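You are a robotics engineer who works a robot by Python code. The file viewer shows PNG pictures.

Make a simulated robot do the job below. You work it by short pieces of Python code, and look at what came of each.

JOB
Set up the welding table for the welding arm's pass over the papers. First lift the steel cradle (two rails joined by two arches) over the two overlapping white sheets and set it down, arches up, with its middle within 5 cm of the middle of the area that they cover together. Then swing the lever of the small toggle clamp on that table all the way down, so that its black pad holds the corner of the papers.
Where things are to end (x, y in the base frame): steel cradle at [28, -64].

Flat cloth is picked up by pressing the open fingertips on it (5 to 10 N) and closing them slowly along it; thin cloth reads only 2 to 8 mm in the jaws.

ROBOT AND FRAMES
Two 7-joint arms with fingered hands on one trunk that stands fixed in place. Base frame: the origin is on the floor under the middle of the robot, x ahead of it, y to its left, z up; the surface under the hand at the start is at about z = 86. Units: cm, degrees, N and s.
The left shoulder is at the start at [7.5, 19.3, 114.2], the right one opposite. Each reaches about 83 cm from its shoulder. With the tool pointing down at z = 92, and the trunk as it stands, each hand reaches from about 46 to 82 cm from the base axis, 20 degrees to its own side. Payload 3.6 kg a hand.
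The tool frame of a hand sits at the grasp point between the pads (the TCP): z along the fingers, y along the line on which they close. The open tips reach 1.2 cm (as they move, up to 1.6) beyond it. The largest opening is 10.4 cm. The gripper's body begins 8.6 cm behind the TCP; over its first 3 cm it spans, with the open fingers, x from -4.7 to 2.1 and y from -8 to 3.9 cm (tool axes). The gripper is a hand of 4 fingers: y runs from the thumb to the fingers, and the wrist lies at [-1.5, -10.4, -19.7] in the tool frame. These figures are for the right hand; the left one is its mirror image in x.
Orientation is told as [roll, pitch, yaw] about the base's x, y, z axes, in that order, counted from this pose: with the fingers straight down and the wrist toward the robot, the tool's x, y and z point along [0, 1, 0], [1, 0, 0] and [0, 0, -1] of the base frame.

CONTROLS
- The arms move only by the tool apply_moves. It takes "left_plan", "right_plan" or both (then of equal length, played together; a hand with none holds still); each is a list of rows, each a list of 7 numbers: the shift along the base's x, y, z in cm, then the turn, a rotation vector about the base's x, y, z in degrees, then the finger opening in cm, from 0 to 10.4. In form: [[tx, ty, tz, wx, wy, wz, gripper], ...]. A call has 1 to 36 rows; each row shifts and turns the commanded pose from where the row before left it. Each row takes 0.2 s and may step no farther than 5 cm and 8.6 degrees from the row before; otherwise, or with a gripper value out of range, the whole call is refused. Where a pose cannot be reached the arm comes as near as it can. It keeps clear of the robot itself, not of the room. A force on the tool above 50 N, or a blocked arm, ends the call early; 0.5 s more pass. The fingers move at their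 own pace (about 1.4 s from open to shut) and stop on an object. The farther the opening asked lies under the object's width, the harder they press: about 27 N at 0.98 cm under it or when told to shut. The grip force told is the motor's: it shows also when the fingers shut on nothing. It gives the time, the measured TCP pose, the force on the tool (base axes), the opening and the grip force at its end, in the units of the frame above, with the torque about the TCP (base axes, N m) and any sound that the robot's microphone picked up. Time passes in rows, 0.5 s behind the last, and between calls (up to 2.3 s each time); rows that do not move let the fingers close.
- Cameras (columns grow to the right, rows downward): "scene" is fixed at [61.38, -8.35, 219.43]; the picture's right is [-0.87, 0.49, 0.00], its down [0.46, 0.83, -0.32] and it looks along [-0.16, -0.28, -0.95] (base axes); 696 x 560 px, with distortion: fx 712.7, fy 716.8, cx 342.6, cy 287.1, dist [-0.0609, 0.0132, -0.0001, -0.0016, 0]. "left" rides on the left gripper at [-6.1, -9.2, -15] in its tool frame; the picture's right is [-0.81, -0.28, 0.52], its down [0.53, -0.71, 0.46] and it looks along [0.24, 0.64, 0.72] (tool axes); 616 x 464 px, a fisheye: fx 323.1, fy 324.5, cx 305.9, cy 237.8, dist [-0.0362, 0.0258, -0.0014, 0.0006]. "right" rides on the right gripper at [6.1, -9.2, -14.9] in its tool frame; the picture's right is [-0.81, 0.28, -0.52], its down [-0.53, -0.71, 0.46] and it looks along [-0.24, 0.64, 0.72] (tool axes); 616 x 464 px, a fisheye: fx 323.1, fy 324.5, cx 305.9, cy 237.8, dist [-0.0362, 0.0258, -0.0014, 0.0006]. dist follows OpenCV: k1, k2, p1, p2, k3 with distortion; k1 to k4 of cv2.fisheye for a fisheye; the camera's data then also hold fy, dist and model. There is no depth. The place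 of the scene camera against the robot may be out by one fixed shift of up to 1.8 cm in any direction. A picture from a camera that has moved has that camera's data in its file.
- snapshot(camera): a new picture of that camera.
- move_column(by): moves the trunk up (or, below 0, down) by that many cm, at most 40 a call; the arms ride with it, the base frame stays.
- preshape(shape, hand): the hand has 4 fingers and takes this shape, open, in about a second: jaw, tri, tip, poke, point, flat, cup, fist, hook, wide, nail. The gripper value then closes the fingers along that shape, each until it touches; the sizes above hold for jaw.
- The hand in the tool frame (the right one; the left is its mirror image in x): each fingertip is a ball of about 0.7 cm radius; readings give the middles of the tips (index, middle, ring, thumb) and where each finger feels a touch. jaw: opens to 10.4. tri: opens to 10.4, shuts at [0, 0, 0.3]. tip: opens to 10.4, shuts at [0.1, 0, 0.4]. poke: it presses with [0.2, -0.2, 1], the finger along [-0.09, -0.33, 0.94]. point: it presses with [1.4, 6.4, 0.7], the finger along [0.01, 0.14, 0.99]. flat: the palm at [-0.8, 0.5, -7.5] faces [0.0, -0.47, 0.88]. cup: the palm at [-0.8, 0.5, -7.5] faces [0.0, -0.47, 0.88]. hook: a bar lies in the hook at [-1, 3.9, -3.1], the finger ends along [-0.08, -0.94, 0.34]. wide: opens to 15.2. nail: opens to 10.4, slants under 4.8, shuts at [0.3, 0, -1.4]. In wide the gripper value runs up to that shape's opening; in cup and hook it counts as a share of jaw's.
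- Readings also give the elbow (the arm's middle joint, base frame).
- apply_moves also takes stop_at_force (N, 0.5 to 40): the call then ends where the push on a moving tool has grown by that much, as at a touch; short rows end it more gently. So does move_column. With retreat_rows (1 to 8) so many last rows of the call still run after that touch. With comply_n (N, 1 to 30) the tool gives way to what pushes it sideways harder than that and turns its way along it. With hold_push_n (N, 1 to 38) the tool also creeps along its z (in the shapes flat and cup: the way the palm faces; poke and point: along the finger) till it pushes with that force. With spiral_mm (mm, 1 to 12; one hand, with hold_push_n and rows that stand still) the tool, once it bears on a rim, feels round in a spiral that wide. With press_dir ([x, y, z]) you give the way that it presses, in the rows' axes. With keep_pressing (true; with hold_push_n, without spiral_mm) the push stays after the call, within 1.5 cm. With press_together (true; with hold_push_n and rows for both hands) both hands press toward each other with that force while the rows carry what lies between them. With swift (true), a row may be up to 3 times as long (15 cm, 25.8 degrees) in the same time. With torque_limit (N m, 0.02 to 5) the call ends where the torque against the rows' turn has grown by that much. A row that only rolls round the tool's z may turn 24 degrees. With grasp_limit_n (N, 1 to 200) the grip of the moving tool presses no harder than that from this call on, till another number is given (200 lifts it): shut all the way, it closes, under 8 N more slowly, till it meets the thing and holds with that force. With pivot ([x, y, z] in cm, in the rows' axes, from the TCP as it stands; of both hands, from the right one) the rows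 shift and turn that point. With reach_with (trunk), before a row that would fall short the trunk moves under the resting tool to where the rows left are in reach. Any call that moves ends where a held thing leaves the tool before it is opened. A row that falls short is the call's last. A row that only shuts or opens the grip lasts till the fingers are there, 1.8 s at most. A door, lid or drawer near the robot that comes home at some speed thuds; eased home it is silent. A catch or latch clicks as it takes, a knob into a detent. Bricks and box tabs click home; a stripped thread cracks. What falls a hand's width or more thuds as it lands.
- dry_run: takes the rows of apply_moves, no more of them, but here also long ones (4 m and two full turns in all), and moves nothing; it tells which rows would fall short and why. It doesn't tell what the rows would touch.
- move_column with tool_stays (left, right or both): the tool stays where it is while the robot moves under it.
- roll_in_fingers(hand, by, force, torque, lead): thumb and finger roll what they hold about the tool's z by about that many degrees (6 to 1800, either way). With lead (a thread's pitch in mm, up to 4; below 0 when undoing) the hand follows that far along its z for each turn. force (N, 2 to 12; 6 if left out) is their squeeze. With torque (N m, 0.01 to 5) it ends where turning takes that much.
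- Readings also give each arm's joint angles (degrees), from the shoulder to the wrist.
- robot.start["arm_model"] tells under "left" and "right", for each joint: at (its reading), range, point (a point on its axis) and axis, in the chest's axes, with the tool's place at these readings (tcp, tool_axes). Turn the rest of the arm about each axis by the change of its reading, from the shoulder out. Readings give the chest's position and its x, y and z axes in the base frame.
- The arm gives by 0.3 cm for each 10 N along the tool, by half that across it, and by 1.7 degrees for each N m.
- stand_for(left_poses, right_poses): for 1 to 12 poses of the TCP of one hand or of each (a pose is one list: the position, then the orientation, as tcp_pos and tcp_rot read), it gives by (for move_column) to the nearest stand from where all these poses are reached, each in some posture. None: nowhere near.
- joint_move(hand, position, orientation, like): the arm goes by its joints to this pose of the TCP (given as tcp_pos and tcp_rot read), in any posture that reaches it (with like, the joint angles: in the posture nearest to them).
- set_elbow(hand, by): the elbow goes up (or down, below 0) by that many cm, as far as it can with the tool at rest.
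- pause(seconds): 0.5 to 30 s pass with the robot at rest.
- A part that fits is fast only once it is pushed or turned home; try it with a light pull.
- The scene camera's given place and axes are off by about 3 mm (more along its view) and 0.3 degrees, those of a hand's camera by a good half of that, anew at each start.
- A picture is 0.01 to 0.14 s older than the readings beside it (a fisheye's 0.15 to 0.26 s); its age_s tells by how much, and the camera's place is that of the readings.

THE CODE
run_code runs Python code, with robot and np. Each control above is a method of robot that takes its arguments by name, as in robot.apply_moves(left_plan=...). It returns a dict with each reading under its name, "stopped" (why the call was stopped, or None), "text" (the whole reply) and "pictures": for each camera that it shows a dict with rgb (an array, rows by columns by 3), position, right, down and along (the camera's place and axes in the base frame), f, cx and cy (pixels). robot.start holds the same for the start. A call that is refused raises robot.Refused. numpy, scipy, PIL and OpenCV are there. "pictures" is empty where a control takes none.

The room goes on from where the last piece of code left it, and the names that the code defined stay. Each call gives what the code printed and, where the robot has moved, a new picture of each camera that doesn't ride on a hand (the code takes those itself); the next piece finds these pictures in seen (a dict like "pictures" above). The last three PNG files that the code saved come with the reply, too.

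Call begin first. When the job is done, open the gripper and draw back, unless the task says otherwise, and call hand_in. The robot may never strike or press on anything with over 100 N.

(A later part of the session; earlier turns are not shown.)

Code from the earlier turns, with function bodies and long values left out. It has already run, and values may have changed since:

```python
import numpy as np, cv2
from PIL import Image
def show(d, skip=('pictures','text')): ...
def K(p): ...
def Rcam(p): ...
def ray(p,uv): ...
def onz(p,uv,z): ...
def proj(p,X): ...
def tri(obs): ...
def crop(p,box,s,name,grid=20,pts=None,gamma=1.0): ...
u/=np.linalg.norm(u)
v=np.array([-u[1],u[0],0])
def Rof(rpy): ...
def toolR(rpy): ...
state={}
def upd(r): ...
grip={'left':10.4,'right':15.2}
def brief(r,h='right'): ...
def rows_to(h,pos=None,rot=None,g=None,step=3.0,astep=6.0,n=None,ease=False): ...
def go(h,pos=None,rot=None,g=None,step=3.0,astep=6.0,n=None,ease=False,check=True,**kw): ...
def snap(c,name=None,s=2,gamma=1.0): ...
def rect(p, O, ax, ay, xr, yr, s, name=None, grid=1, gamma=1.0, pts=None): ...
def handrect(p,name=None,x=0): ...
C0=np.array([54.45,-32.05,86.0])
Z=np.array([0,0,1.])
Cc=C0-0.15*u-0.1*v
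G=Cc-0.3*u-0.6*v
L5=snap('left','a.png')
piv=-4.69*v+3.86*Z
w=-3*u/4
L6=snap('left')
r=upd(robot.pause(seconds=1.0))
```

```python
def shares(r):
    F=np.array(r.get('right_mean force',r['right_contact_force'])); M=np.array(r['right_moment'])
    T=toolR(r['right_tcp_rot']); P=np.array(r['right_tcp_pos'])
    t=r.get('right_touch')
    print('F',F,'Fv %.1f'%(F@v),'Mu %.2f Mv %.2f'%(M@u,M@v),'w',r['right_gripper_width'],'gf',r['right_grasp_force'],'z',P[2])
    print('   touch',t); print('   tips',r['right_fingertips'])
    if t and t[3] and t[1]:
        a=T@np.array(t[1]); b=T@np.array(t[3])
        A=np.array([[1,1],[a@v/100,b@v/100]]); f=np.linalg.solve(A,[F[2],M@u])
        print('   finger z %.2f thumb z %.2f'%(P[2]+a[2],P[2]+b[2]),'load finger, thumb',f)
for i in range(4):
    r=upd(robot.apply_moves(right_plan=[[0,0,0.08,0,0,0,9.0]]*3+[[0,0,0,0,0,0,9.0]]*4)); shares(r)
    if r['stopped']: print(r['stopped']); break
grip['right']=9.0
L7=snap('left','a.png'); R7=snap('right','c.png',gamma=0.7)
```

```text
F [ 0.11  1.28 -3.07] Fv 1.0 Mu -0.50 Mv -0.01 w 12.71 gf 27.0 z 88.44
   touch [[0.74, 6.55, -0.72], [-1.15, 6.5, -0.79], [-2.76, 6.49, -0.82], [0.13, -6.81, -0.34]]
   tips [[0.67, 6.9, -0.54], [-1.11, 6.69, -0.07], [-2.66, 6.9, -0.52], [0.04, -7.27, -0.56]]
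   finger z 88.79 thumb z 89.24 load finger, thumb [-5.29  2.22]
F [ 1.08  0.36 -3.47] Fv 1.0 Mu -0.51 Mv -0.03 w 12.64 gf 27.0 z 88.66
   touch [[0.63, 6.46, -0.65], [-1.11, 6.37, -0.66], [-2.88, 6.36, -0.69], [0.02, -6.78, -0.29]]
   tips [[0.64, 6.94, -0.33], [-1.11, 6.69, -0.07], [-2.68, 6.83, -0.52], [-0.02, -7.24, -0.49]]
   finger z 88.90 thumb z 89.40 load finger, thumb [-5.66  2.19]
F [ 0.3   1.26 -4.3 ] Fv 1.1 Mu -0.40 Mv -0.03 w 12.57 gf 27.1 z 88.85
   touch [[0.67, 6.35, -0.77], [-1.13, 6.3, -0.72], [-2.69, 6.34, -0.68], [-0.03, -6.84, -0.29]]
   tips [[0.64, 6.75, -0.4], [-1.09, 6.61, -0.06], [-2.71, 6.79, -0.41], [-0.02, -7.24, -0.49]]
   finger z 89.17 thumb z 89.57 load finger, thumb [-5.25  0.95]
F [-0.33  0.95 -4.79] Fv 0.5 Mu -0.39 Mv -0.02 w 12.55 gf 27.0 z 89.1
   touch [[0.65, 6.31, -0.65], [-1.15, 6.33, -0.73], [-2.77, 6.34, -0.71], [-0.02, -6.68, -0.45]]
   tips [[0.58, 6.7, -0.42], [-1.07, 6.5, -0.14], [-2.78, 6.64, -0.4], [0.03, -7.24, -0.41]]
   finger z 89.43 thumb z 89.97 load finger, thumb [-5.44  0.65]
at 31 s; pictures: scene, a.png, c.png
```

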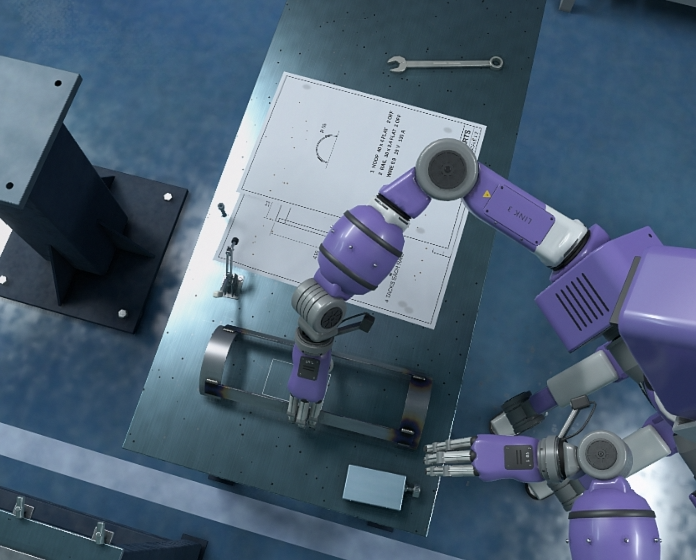

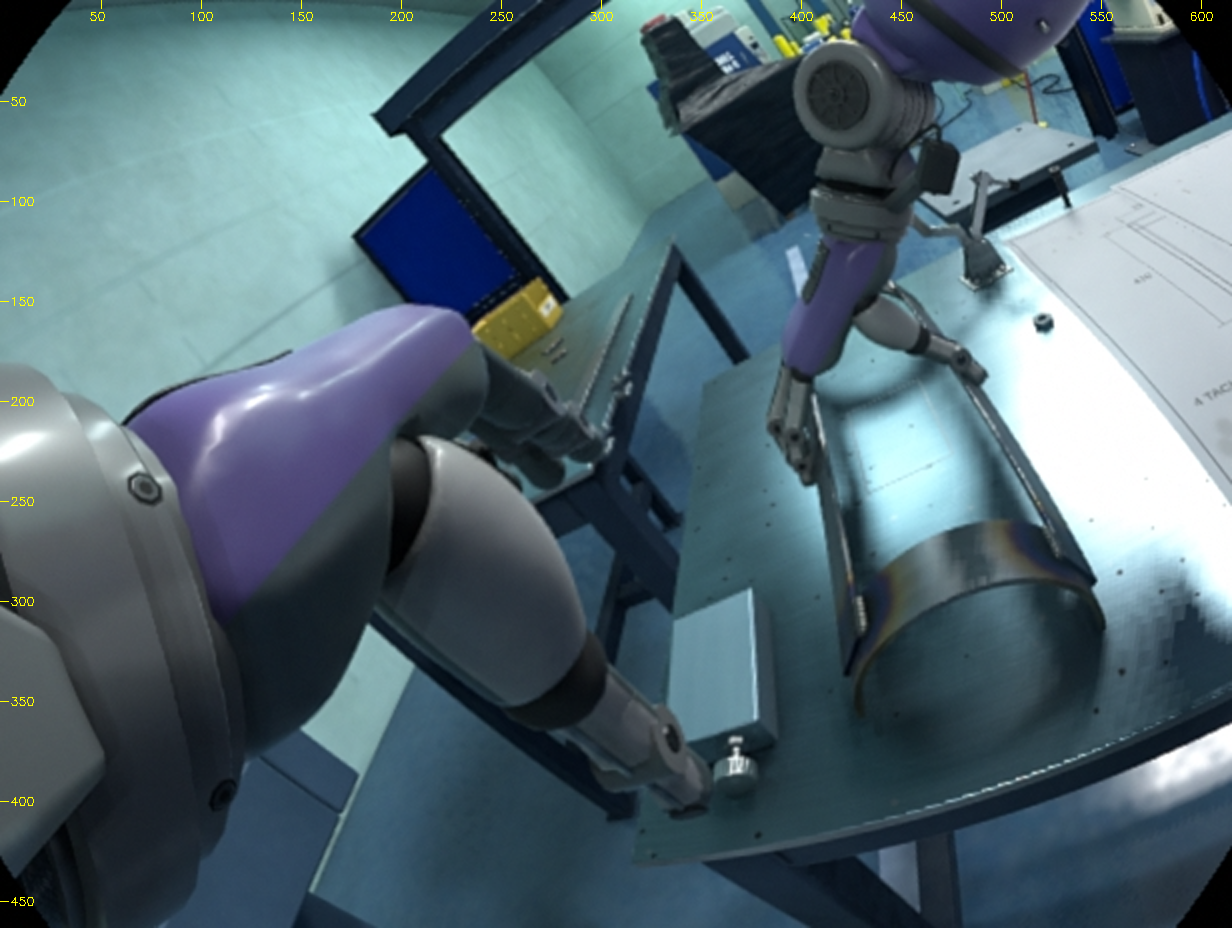

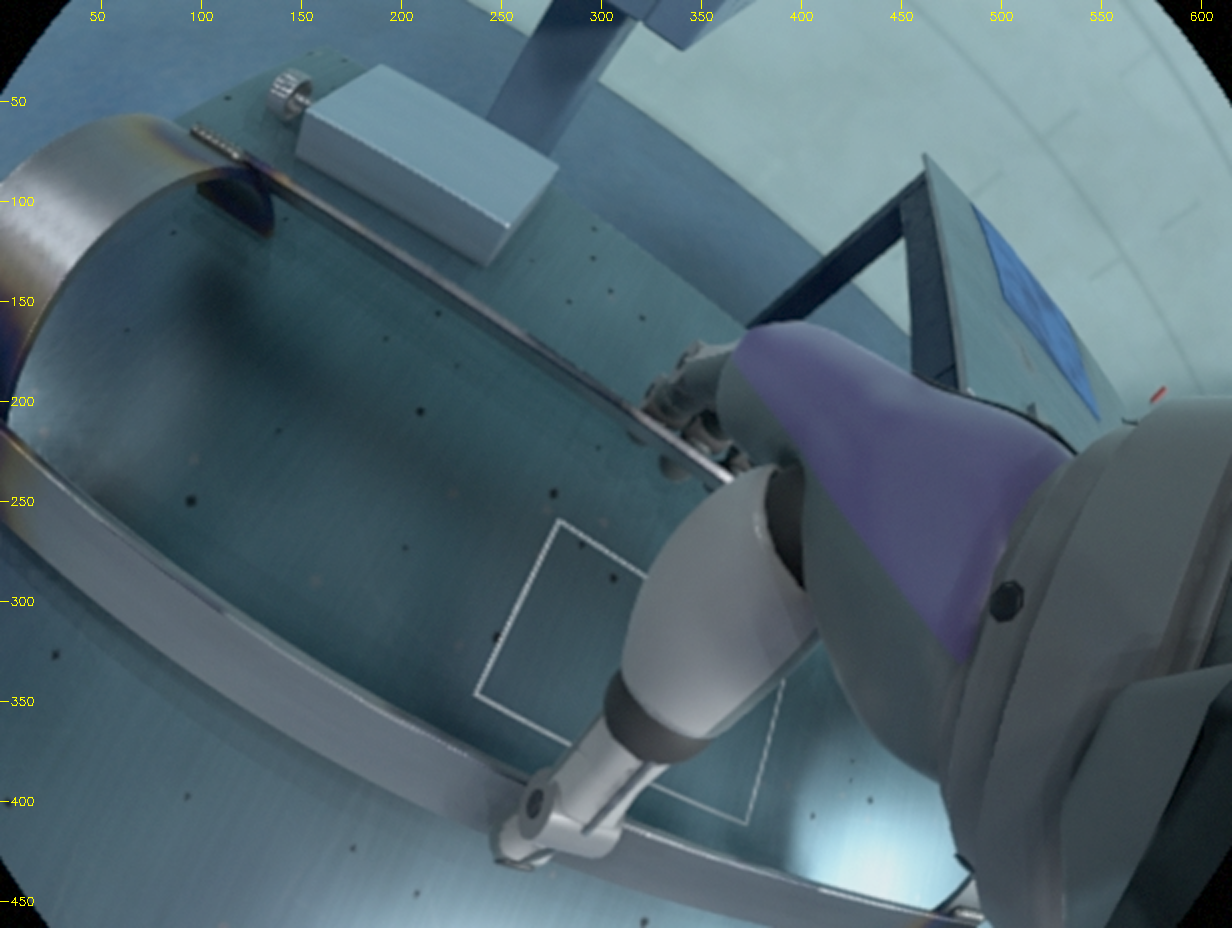

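```python
r=upd(robot.apply_moves(right_plan=[[0,0,-0.1,0,0,0,9.0]]*10+[[0,0,0,0,0,0,9.0]]*3,stop_at_force=12)); print(r['stopped']); shares(r)
```

```text
None
F [2.01 0.75 8.45] Fv 1.9 Mu -1.34 Mv 0.04 w 12.49 gf 26.4 z 88.83
   touch [[0.73, 6.33, -0.74], [-1.09, 6.35, -0.68], [-2.84, 6.26, -0.76], [0.04, -6.8, -0.32]]
   tips [[0.58, 6.7, -0.42], [-1.15, 6.47, -0.04], [-2.78, 6.64, -0.4], [0.04, -7.18, -0.52]]
   finger z 88.95 thumb z 89.75 load finger, thumb [-5.89 14.34]
at 34 s; pictures: scene
```

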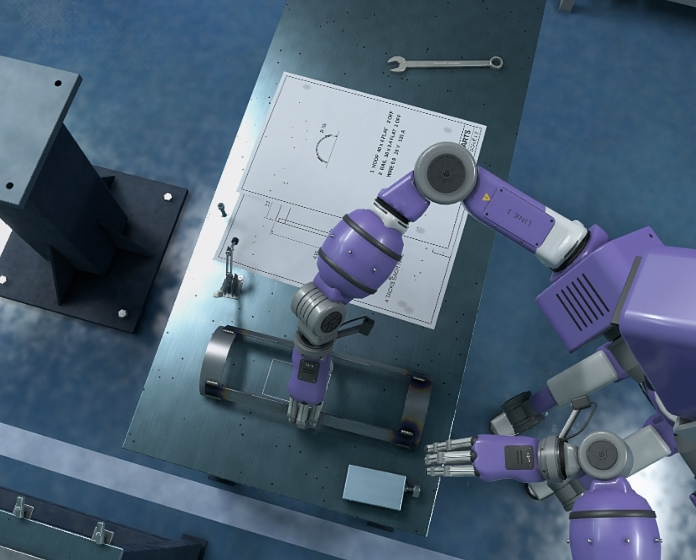

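```python
T=toolR(state['right_tcp_rot']); piv=T@np.array([0,-6.8,-0.32])
w=-4.0*u/8
r=upd(robot.apply_moves(right_plan=[[0,0,0.03,*map(float,w),9.0]]*8+[[0,0,0,0,0,0,9.0]]*3,pivot=list(map(float,piv)))); print(r['stopped']); shares(r); brief(r)
```

```text
None
F [1.42 1.67 6.31] Fv 2.2 Mu -0.47 Mv 0.02 w 12.49 gf 27.4 z 88.55
   touch [[0.64, 6.3, -0.74], [-1.14, 6.31, -0.69], [-2.72, 6.29, -0.69], [0.03, -6.68, -0.24]]
   tips [[0.63, 6.78, -0.37], [-1.15, 6.47, -0.04], [-2.78, 6.64, -0.4], [-0.03, -7.17, -0.42]]
   finger z 88.39 thumb z 89.68 load finger, thumb [-0.45  6.76]
t 36.0 stop None pos [53.57, -32.33, 88.55] rot [-0.2, 7.7, 46.7] F [2.3, 1.3, 6.4] M [-0.33, 0.34, 0.06] w 12.49 gf 27.4
    left_mean force [0.07, -0.03, 0.52]
    right_mean force [1.42, 1.67, 6.31]
    right_touch [[0.64, 6.3, -0.74], [-1.14, 6.31, -0.69], [-2.72, 6.29, -0.69], [0.03, -6.68, -0.24]]
    right joints allow a turn about the tool's z of [20.0, -80.0]
at 36 s; pictures: scene
```

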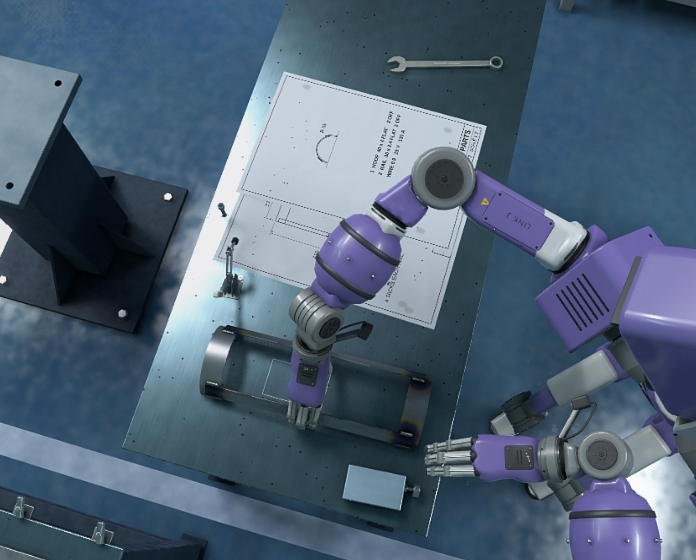

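```python
r=upd(robot.apply_moves(right_plan=[[0,0,0,0,0,0,g] for g in [12.2,12.6,13.0,13.6,14.4,15.2,15.2]])); brief(r)
grip['right']=15.2
p=np.array(state['right_tcp_pos'])
r=go('right',p+7*Z,None,step=1.0)
r=go('right',Cc+14*Z-1.0*v,[0,0,46.7],step=2)
r=upd(robot.preshape(shape='jaw',hand='right')); grip['right']=10.4
ims=[]
for g in [4.0,0.6]:
    r=go('right',g=g,n=6); print(r['right_fingertips'])
    upd(robot.pause(seconds=0.6))
    Lx=snap('left')
    T=toolR(state['right_tcp_rot']); O=np.array(state['right_tcp_pos'])
    ims.append(rect(Lx,O,-T[:,1],-T[:,2],(-7,7),(-3,11),50,None,gamma=0.7))
Image.fromarray(np.hstack(ims)).save('a.png')
R8=snap('right','c.png',gamma=0.7)
```

```text
t 39.0 stop None pos [53.5, -32.34, 88.43] rot [-0.2, 7.7, 46.7] F [0.0, 0.9, -0.1] M [0.0, -0.01, -0.05] w 15.18 gf 0.1
    left_mean force [0.14, 0.1, 0.1]
    right_mean force [0.33, 0.44, 0.49]
    right joints allow a turn about the tool's z of [20.0, -80.0]
t 40.8 stop None pos [53.36, -32.4, 95.22] rot [0.1, 7.2, 46.7] F [0.1, -0.7, 1.2] M [0.03, 0.0, -0.01] w 15.18 gf 0.0
    right joints allow a turn about the tool's z of [170.0, -90.0]
t 41.9 stop None pos [53.64, -32.71, 99.77] rot [-0.4, -0.1, 46.7] F [-0.3, -0.2, -0.1] M [0.01, 0.03, -0.03] w 15.18 gf 0.1
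    right joints allow a turn about the tool's z of [180.0, -100.0]
t 45.3 stop None pos [53.62, -32.7, 99.73] rot [-0.3, 0.1, 46.7] F [0.4, 0.1, 0.0] M [-0.01, 0.02, 0.01] w 3.97 gf 0.1
    left_mean force [-0.06, 0.0, 0.17]
    right_mean force [-0.06, -0.08, 0.03]
    right joints allow a turn about the tool's z of [180.0, -100.0]
[[0.63, 2.75, 0.38], [-1.21, 2.64, 0.46], [-2.75, 2.8, -0.04], [0.04, -2.8, 0.35]]
t 47.9 stop None pos [53.63, -32.7, 99.73] rot [-0.3, 0.1, 46.7] F [0.4, 0.4, -0.1] M [0.0, -0.03, 0.0] w 0.73 gf 0.0
    left_mean force [-0.05, 0.06, 0.02]
    right_mean force [0.3, 0.04, -0.03]
    right joints allow a turn about the tool's z of [180.0, -100.0]
[[0.64, 1.0, 0.43], [-1.11, 1.01, 0.41], [-2.87, 1.1, -0.1], [0.0, -1.14, 0.3]]
at 49 s; pictures: scene, a.png, c.png
```

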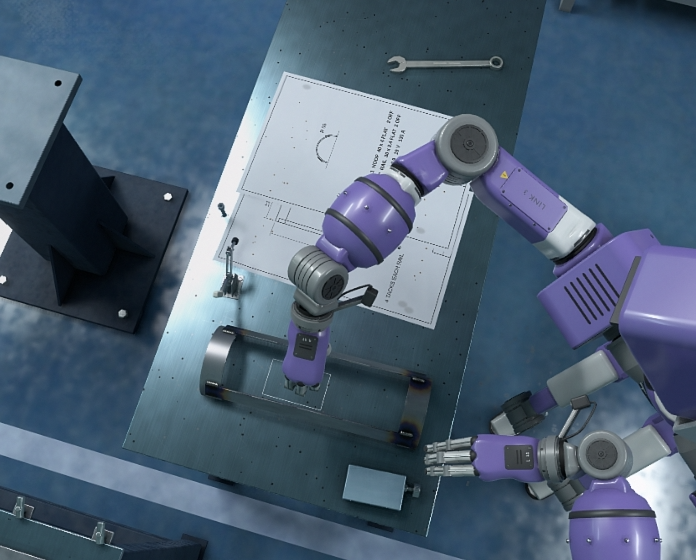

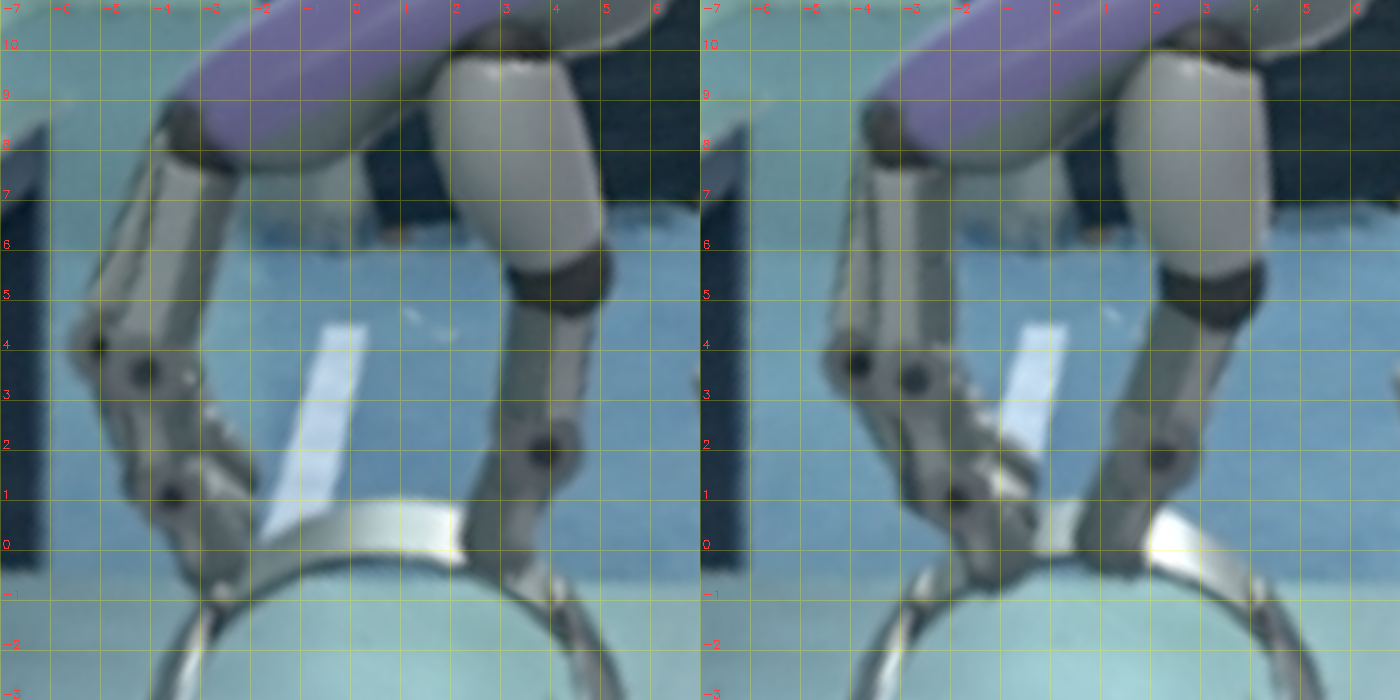

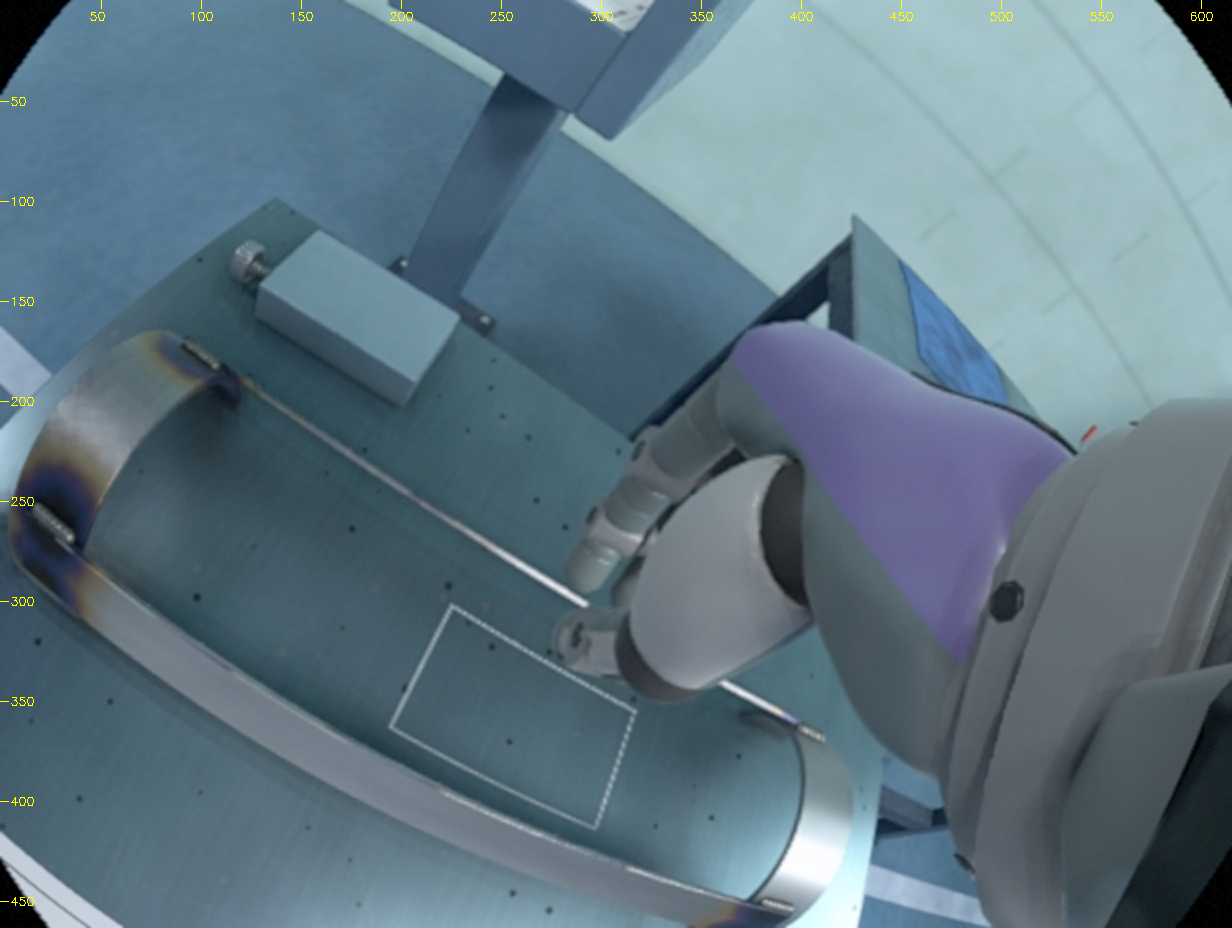

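```python
Sx=seen['scene']
im1=rect(R8,C0+5*Z,u,v,(-23,23),(-9,7),28,None,gamma=0.6)
im2=rect(Lx,C0+5*Z,u,v,(-23,23),(-9,7),28,None,gamma=0.6)
im3=rect(Sx,C0+5*Z,u,v,(-23,23),(-9,7),28,None,gamma=0.6)
Image.fromarray(np.vstack([im1,im2,im3])).save('b.png')
```

```text
at 49 s; pictures: b.png
```

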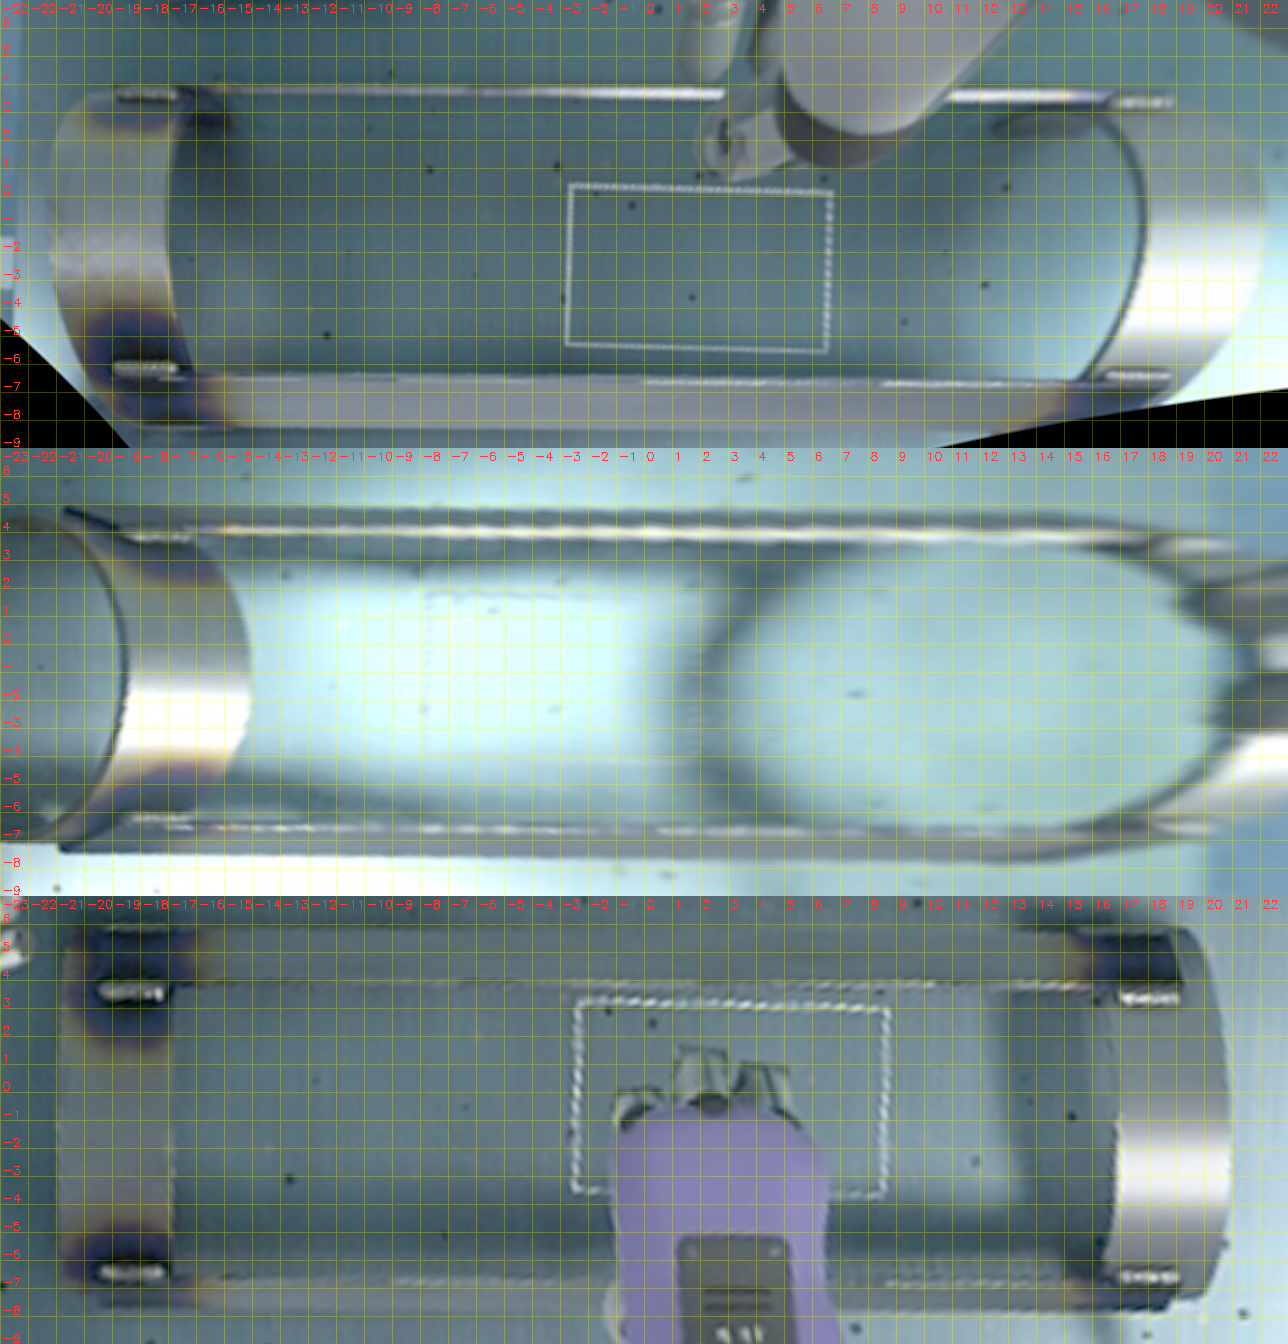

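```python
Cc=C0-0.05*u-1.4*v
a=np.radians(-43.7); u=np.array([np.cos(a),np.sin(a),0]); v=np.array([-u[1],u[0],0])
G=Cc-0.15*u-6.1*v+3.4*Z
r=go('right',G+7*Z,[0,0,46.3],g=5.0,step=2,ease=True)
r=go('right',G,[0,0,46.3],step=0.6,stop_at_force=4)
r=upd(robot.pause(seconds=0.6)); brief(r); print(G)
r=go('right',G,[0,0,46.3],g=2.4,n=4)
Lx=snap('left'); handrect(Lx,'a.png'); R8=snap('right','c.png',gamma=0.7)
```

```text
t 50.1 stop None pos [49.18, -37.36, 96.62] rot [0.2, -0.1, 46.2] F [-0.2, 0.0, 0.3] M [0.03, 0.03, -0.04] w 4.95 gf 0.1
    right joints allow a turn about the tool's z of [210.0, -140.0]
t 53.5 stop None pos [49.01, -37.41, 89.28] rot [0.2, -0.1, 46.2] F [0.8, 0.1, -0.1] M [-0.01, -0.01, 0.01] w 4.95 gf 0.0
    right joints allow a turn about the tool's z of [200.0, -140.0]
t 54.1 stop None pos [49.01, -37.41, 89.26] rot [0.2, -0.1, 46.2] F [-1.1, -0.2, -0.5] M [0.01, 0.01, 0.01] w 4.95 gf 0.0
    left_mean force [0.13, 0.25, 0.07]
    right_mean force [0.23, 0.21, -0.29]
[ 49.13 -37.34  89.4 ]
t 55.3 stop None pos [49.26, -37.36, 89.5] rot [-0.2, -0.3, 46.3] F [0.0, 0.3, -0.7] M [-0.01, 0.0, 0.02] w 2.37 gf 0.1
    right joints allow a turn about the tool's z of [200.0, -140.0]
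at 55 s; pictures: scene, a.png, c.png
```

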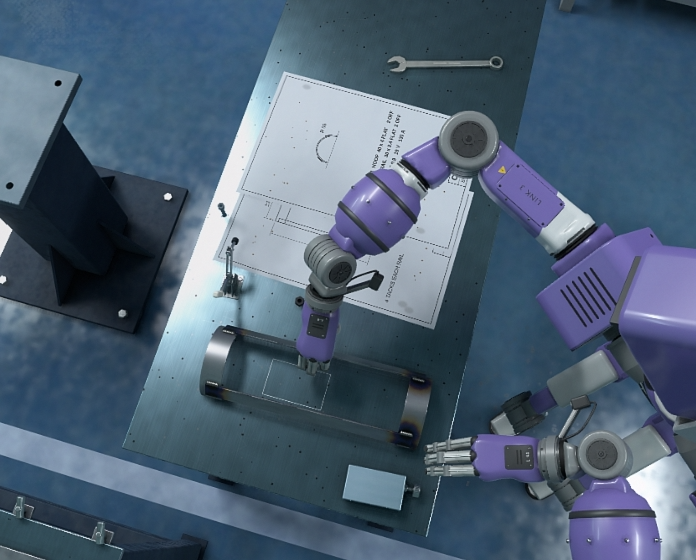

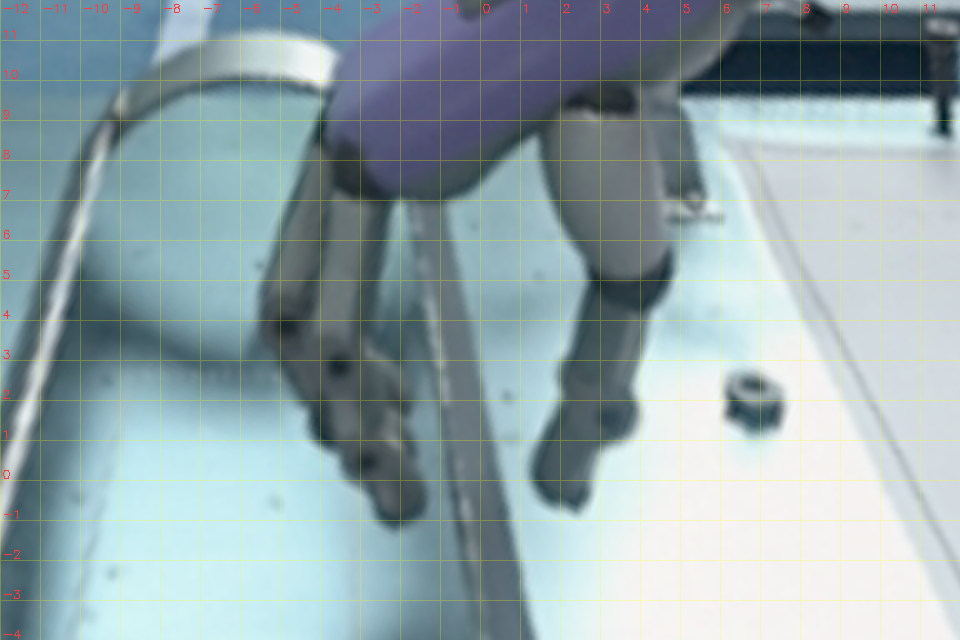

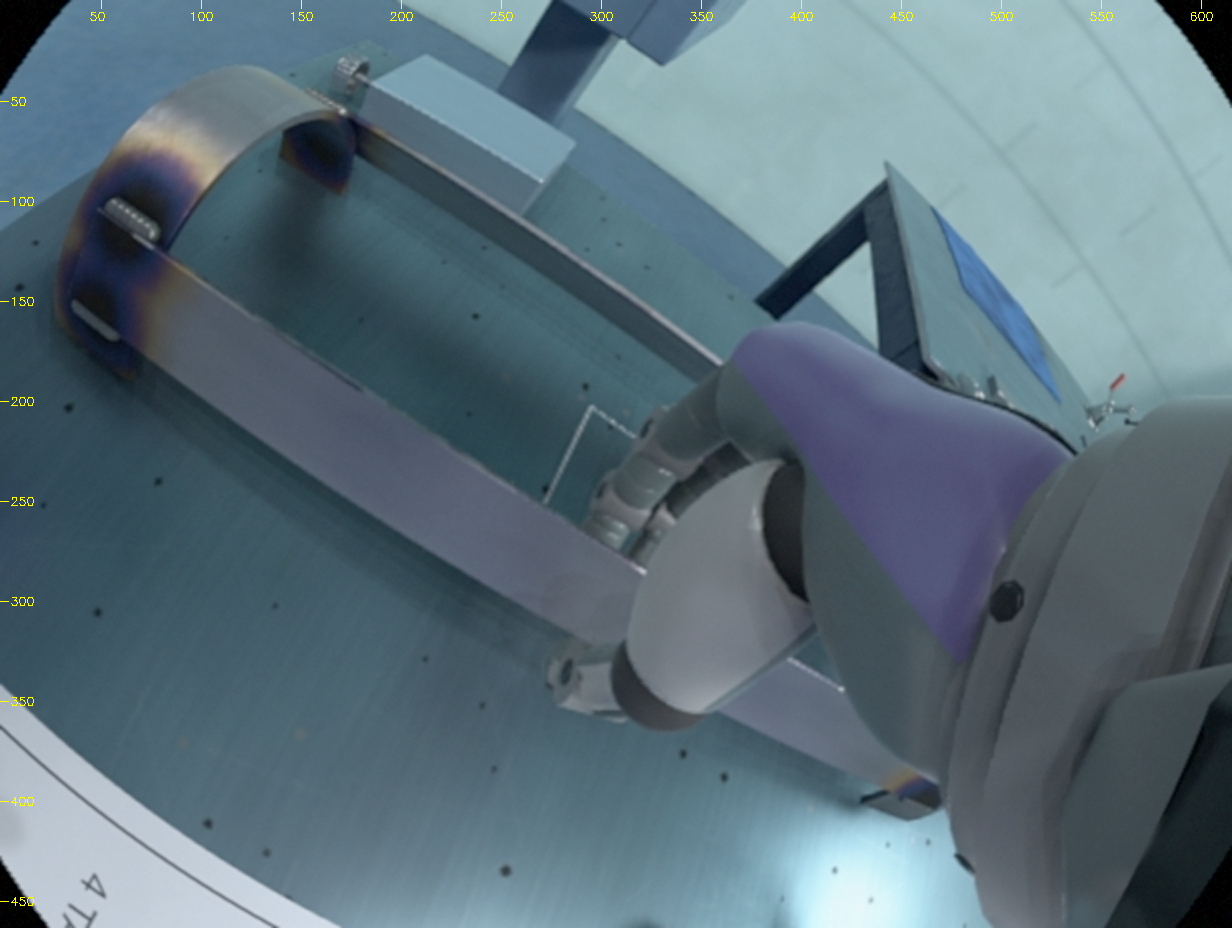

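```python
r=upd(robot.apply_moves(right_plan=[[0,0,-0.05,0,0,0,g] for g in [2.0,1.6,1.2]]+[[0,0,0,0,0,0,0]]*4)); grip['right']=0
brief(r); print(r['right_fingertips'])
T=toolR(r['right_tcp_rot']); P=np.array(r['right_tcp_pos'])
for t in r['right_touch']:
    if t: X=P+T@np.array(t)-Cc; print(X@u,X@v,X[2])
```

```text
t 58.8 stop None pos [49.17, -37.44, 89.35] rot [-0.1, -0.2, 46.3] F [-3.3, -2.3, 2.9] M [-0.06, 0.06, -0.01] w 0.82 gf 9.7
    left_mean force [0.1, -0.1, -0.08]
    right_mean force [-2.43, -1.94, 1.42]
    right_touch [[0.54, 0.18, 0.04], None, [-2.68, 0.35, -0.32], [-0.01, -0.45, 0.44]]
    right joints allow a turn about the tool's z of [200.0, -140.0]
[[0.63, 0.68, 0.29], [-1.17, 0.8, 0.43], [-2.71, 0.9, 0.01], [0.02, -1.03, 0.22]]
-0.5924823442179341 -5.964213589085628 3.309686150295832
2.6268844332311296 -5.795490874691365 3.6758967425848397
-0.04178505056926478 -6.592816843253686 2.9084500108251206
at 59 s; pictures: scene
```

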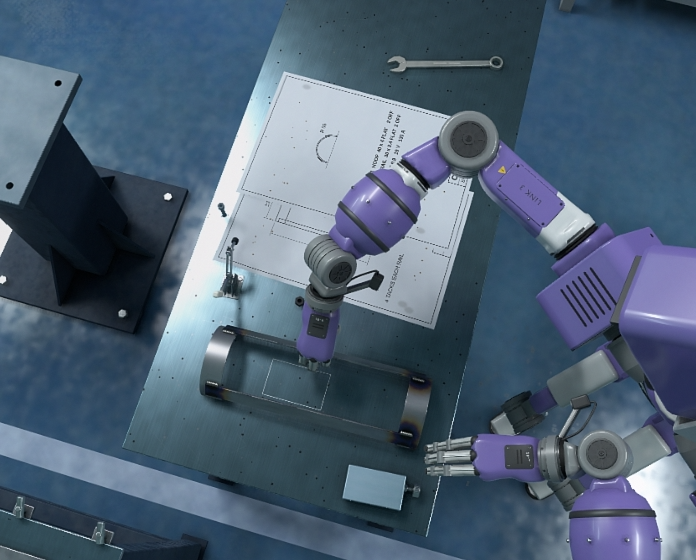

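```python
def touches(r):
    T=toolR(r['right_tcp_rot']); P=np.array(r['right_tcp_pos'])
    for t in r.get('right_touch') or []:
        if t: X=P+T@np.array(t)-Cc; print('   touch uvz %.2f %.2f %.2f'%(X@u,X@v,X[2]))
r=upd(robot.apply_moves(right_plan=[[0,0,0,0,0,0,0]]*8)); brief(r); print(r['right_fingertips']); touches(r)
print(r['text'])
```

```text
t 60.9 stop None pos [49.21, -37.49, 89.31] rot [-0.1, 0.2, 46.3] F [-0.8, -3.0, 1.1] M [-0.09, 0.15, 0.04] w 0.52 gf 26.1
    left_mean force [0.02, -0.07, -0.1]
    right_mean force [-3.46, -2.27, 2.34]
    right_touch [[0.7, 0.17, -0.04], [-1.06, 0.33, 0.08], [-2.69, 0.35, -0.18], [0.14, -0.38, 0.41]]
    right joints allow a turn about the tool's z of [200.0, -140.0]
[[0.73, 0.58, 0.36], [-1.11, 0.79, 0.23], [-2.65, 0.83, -0.03], [0.18, -0.72, 0.13]]
   touch uvz -0.69 -5.98 3.35
   touch uvz 1.07 -5.82 3.23
   touch uvz 2.70 -5.80 3.49
   touch uvz -0.13 -6.53 2.90
clock: 60.9
left_tcp_pos: [40.05, -9.0, 105.04]
left_tcp_rot: [0.3, -25.1, -30.3]
left_contact_force: [0.3, 0.1, -0.5]
left_mean force: [0.02, -0.07, -0.1]
left_moment: [-0.04, 0.0, 0.0]
left_gripper_width: 10.37
left_grasp_force: 0.1
left_shape: jaw
left_fingertips: [[-0.64, 5.81, 0.25], [1.11, 5.92, 0.38], [2.84, 6.01, 0.03], [0.03, -5.92, 0.25]]
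left_joint angles: [128.5, 20.7, -85.7, 140.6, 38.6, -89.2, 91.0]
left_elbow: [37.41, 27.47, 119.07]
right_tcp_pos: [49.21, -37.49, 89.31]
right_tcp_rot: [-0.1, 0.2, 46.3]
right_contact_force: [-0.8, -3.0, 1.1]
right_mean force: [-3.46, -2.27, 2.34]
right_moment: [-0.09, 0.15, 0.04]
right_gripper_width: 0.52
right_grasp_force: 26.1
right_shape: jaw
right_fingertips: [[0.73, 0.58, 0.36], [-1.11, 0.79, 0.23], [-2.65, 0.83, -0.03], [0.18, -0.72, 0.13]]
right_touch: [[0.7, 0.17, -0.04], [-1.06, 0.33, 0.08], [-2.69, 0.35, -0.18], [0.14, -0.38, 0.41]]
right_joint angles: [-21.8, 102.8, 35.2, 95.2, 124.7, -43.6, -48.9]
right_elbow: [15.73, -49.58, 117.72]
right joints allow a turn about the tool's z of: [200.0, -140.0]
trunk travel left (down, up): [-37.5, 16.1]
chest position: [5.66, 0.0, 115.25]
chest axes: [[0.8654, 0.0001, -0.5011], [0.0, 1.0, 0.0002], [0.5011, -0.0002, 0.8654]]
at 61 s; pictures: scene
```

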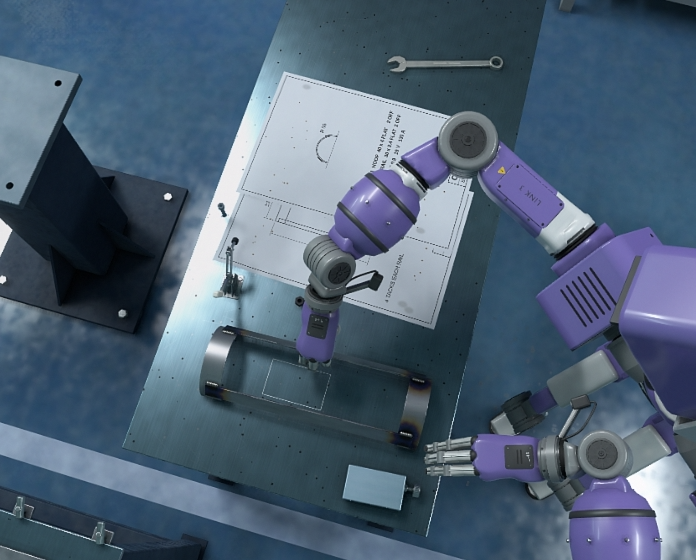

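```python
def st(r):
    F=np.array(r.get('right_mean force',r['right_contact_force'])); M=np.array(r['right_moment'])
    print('stop',r['stopped'],'F',F,'Mu %.2f Mv %.2f Mz %.2f'%(M@u,M@v,M[2]),'w',r['right_gripper_width'],'gf',r['right_grasp_force'],'pos',r['right_tcp_pos'],r['right_tcp_rot'])
    print('   touch',r.get('right_touch')); print('   tips',r['right_fingertips'])
for i in range(3):
    r=upd(robot.apply_moves(right_plan=[[0,0,0.12,0,0,0,0]]*4+[[0,0,0,0,0,0,0]]*4)); st(r)
    if r['stopped']: break
Lx=snap('left','a.png'); R9=snap('right','c.png',gamma=0.7)
```

```text
stop None F [-1.3  -0.26 -6.78] Mu -0.20 Mv 0.05 Mz 0.04 w 0.55 gf 26.9 pos [49.29, -37.33, 89.42] [0.0, 0.5, 46.3]
   touch [[0.64, 0.31, -0.04], [-1.11, 0.29, -0.01], [-2.79, 0.48, -0.26], [0.02, -0.33, 0.4]]
   tips [[0.73, 0.67, 0.29], [-1.11, 0.79, 0.23], [-2.79, 0.8, -0.01], [0.01, -0.75, 0.08]]
stop None F [-0.22  0.63 -8.44] Mu -0.32 Mv 0.08 Mz 0.10 w 0.55 gf 26.7 pos [49.31, -37.45, 89.88] [0.0, 0.6, 46.3]
   touch [[0.17, 0.43, -0.02], [-0.96, 0.38, 0.02], [-2.64, 0.48, -0.31], [0.03, -0.39, 0.45]]
   tips [[0.23, 0.65, 0.3], [-1.01, 0.87, 0.16], [-2.6, 0.91, -0.04], [0.01, -0.75, 0.08]]
stop None F [-0.17  0.06 -9.53] Mu -0.56 Mv 0.15 Mz 0.11 w 0.55 gf 26.3 pos [49.33, -37.35, 90.82] [-0.3, 0.1, 46.7]
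   touch [[0.11, 1.48, -1.23], [-0.9, 0.49, 0.02], [-2.81, 0.54, -0.33], [-0.07, -0.32, 0.41]]
   tips [[0.01, 0.85, 0.35], [-1.01, 0.87, 0.16], [-2.84, 0.9, -0.03], [0.0, -0.66, 0.23]]
at 67 s; pictures: scene, a.png, c.png
```

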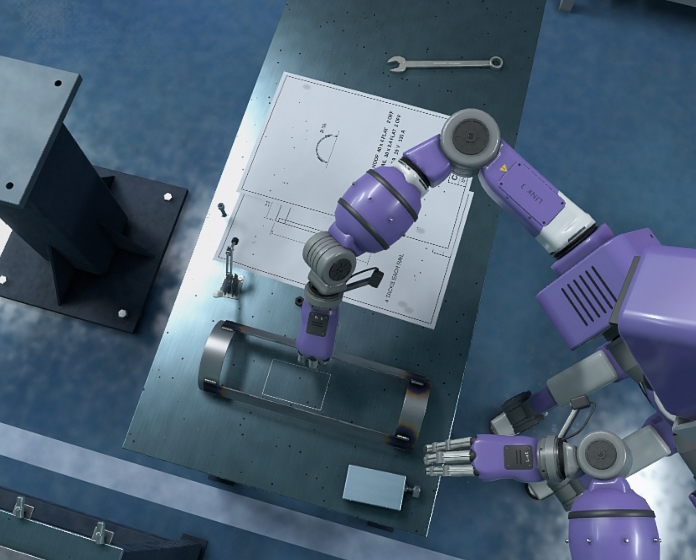

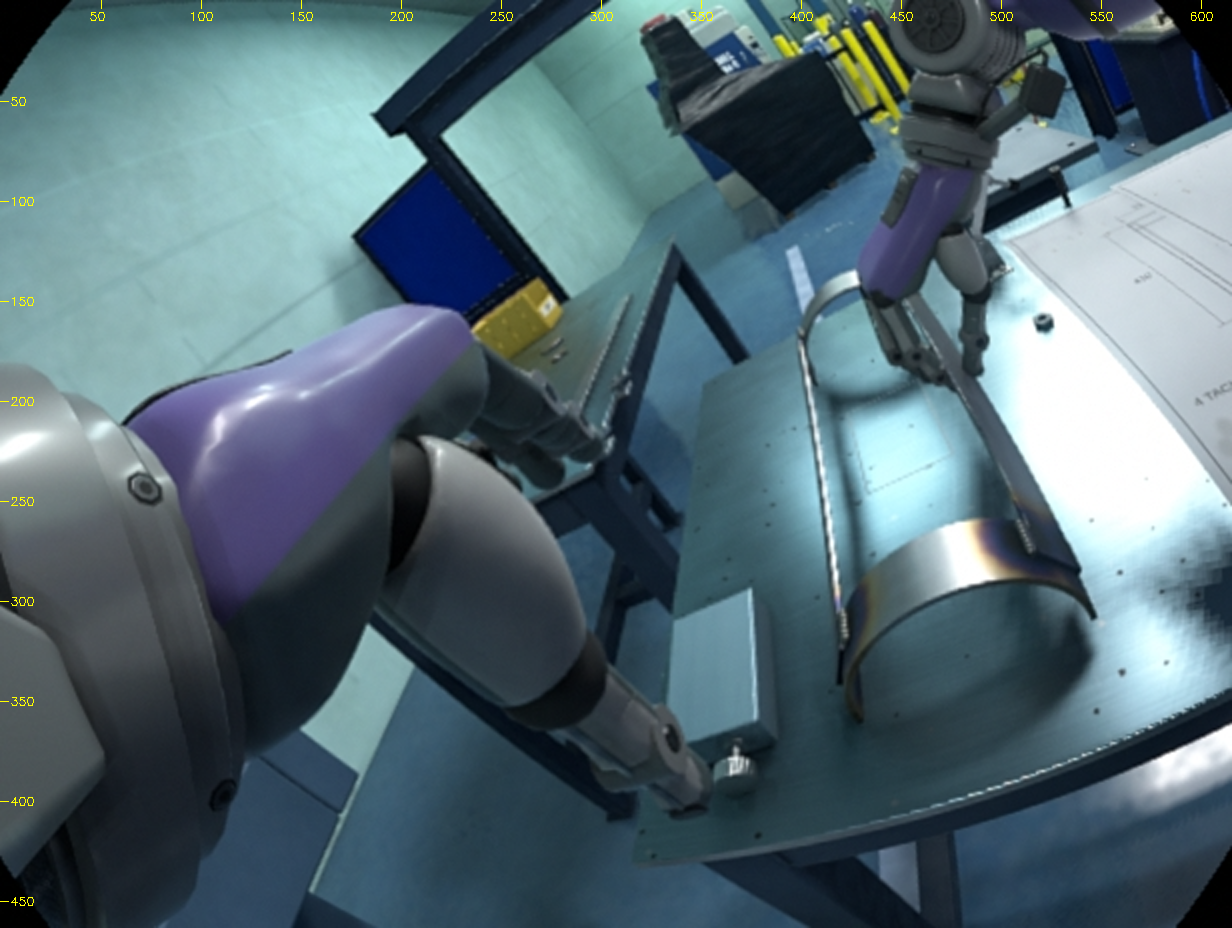

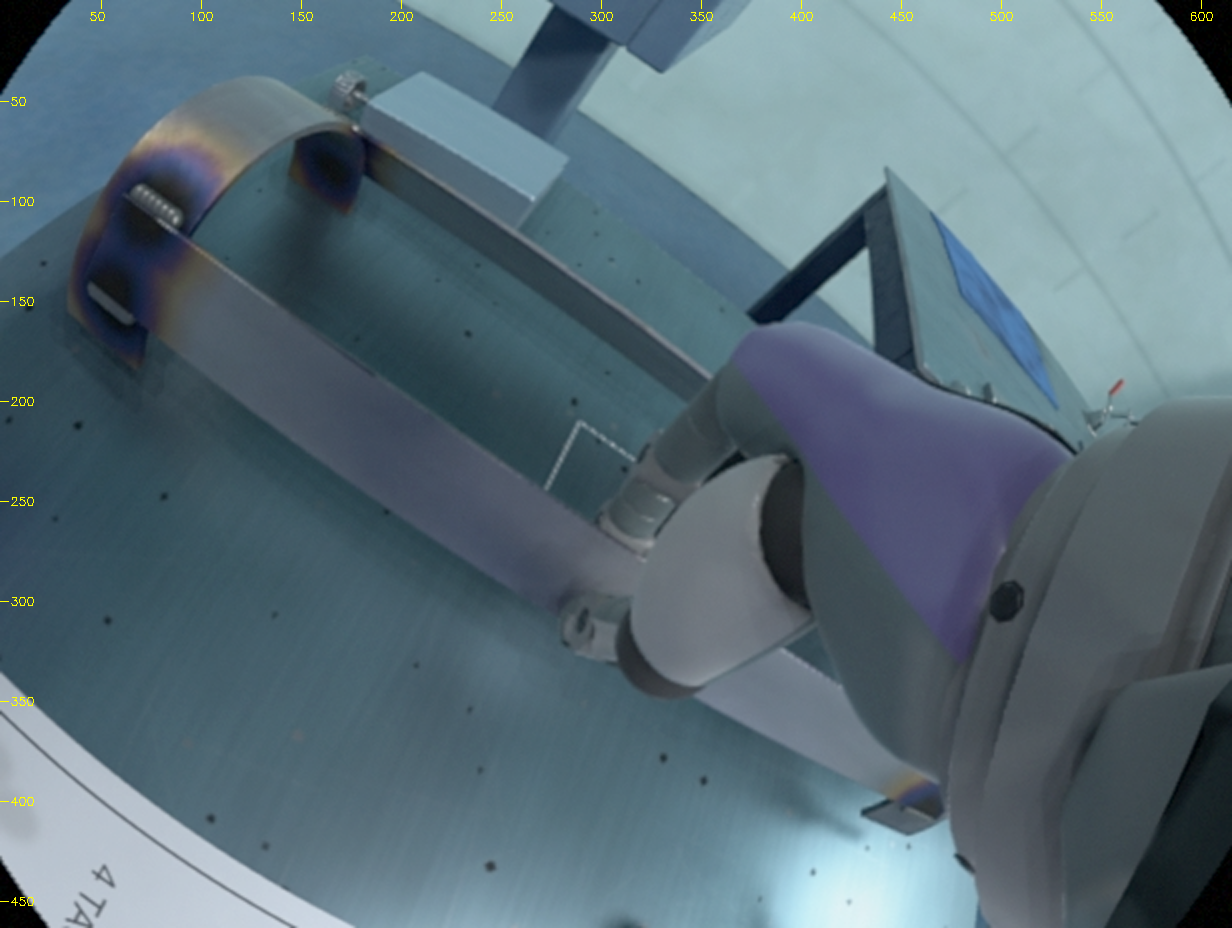

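```python
for i in range(3):
    r=upd(robot.apply_moves(right_plan=[[0,0,0.12,0,0,0,0]]*4+[[0,0,0,0,0,0,0]]*4)); st(r)
    if r['stopped']: break
Lx=snap('left','a.png'); R9=snap('right','c.png',gamma=0.7)
```

```text
stop None F [-0.35 -0.02 -9.58] Mu -0.48 Mv 0.17 Mz -0.08 w 0.53 gf 26.8 pos [49.12, -37.48, 91.18] [-0.4, 0.0, 46.4]
   touch [[0.86, 1.37, -1.21], [-1.01, 0.38, -0.1], [-2.68, 0.53, -0.28], [0.13, -0.4, 0.52]]
   tips [[0.67, 0.76, 0.41], [-1.08, 0.67, 0.23], [-2.66, 0.83, -0.02], [0.13, -0.81, 0.13]]
stop None F [  0.03  -0.15 -10.24] Mu -0.58 Mv 0.20 Mz -0.01 w 0.54 gf 27.4 pos [49.33, -37.29, 91.68] [-0.2, 0.2, 46.4]
   touch [[0.96, 1.44, -1.14], [-1.19, 0.41, -0.09], [-2.7, 0.5, -0.32], [0.05, -0.46, 0.48]]
   tips [[0.79, 0.75, 0.28], [-1.21, 0.69, 0.2], [-2.66, 0.83, -0.02], [0.13, -0.81, 0.13]]
stop None F [  0.14  -0.08 -10.62] Mu -0.58 Mv 0.18 Mz -0.02 w 0.54 gf 26.5 pos [49.38, -37.21, 92.05] [-0.2, 0.2, 46.4]
   touch [[0.97, 1.42, -1.03], [-1.3, 0.35, -0.11], [-2.62, 0.6, -0.33], [0.07, -0.51, 0.54]]
   tips [[0.87, 0.97, 0.33], [-1.24, 0.81, 0.18], [-2.66, 0.83, -0.02], [0.13, -0.81, 0.13]]
at 73 s; pictures: scene, a.png, c.png
```

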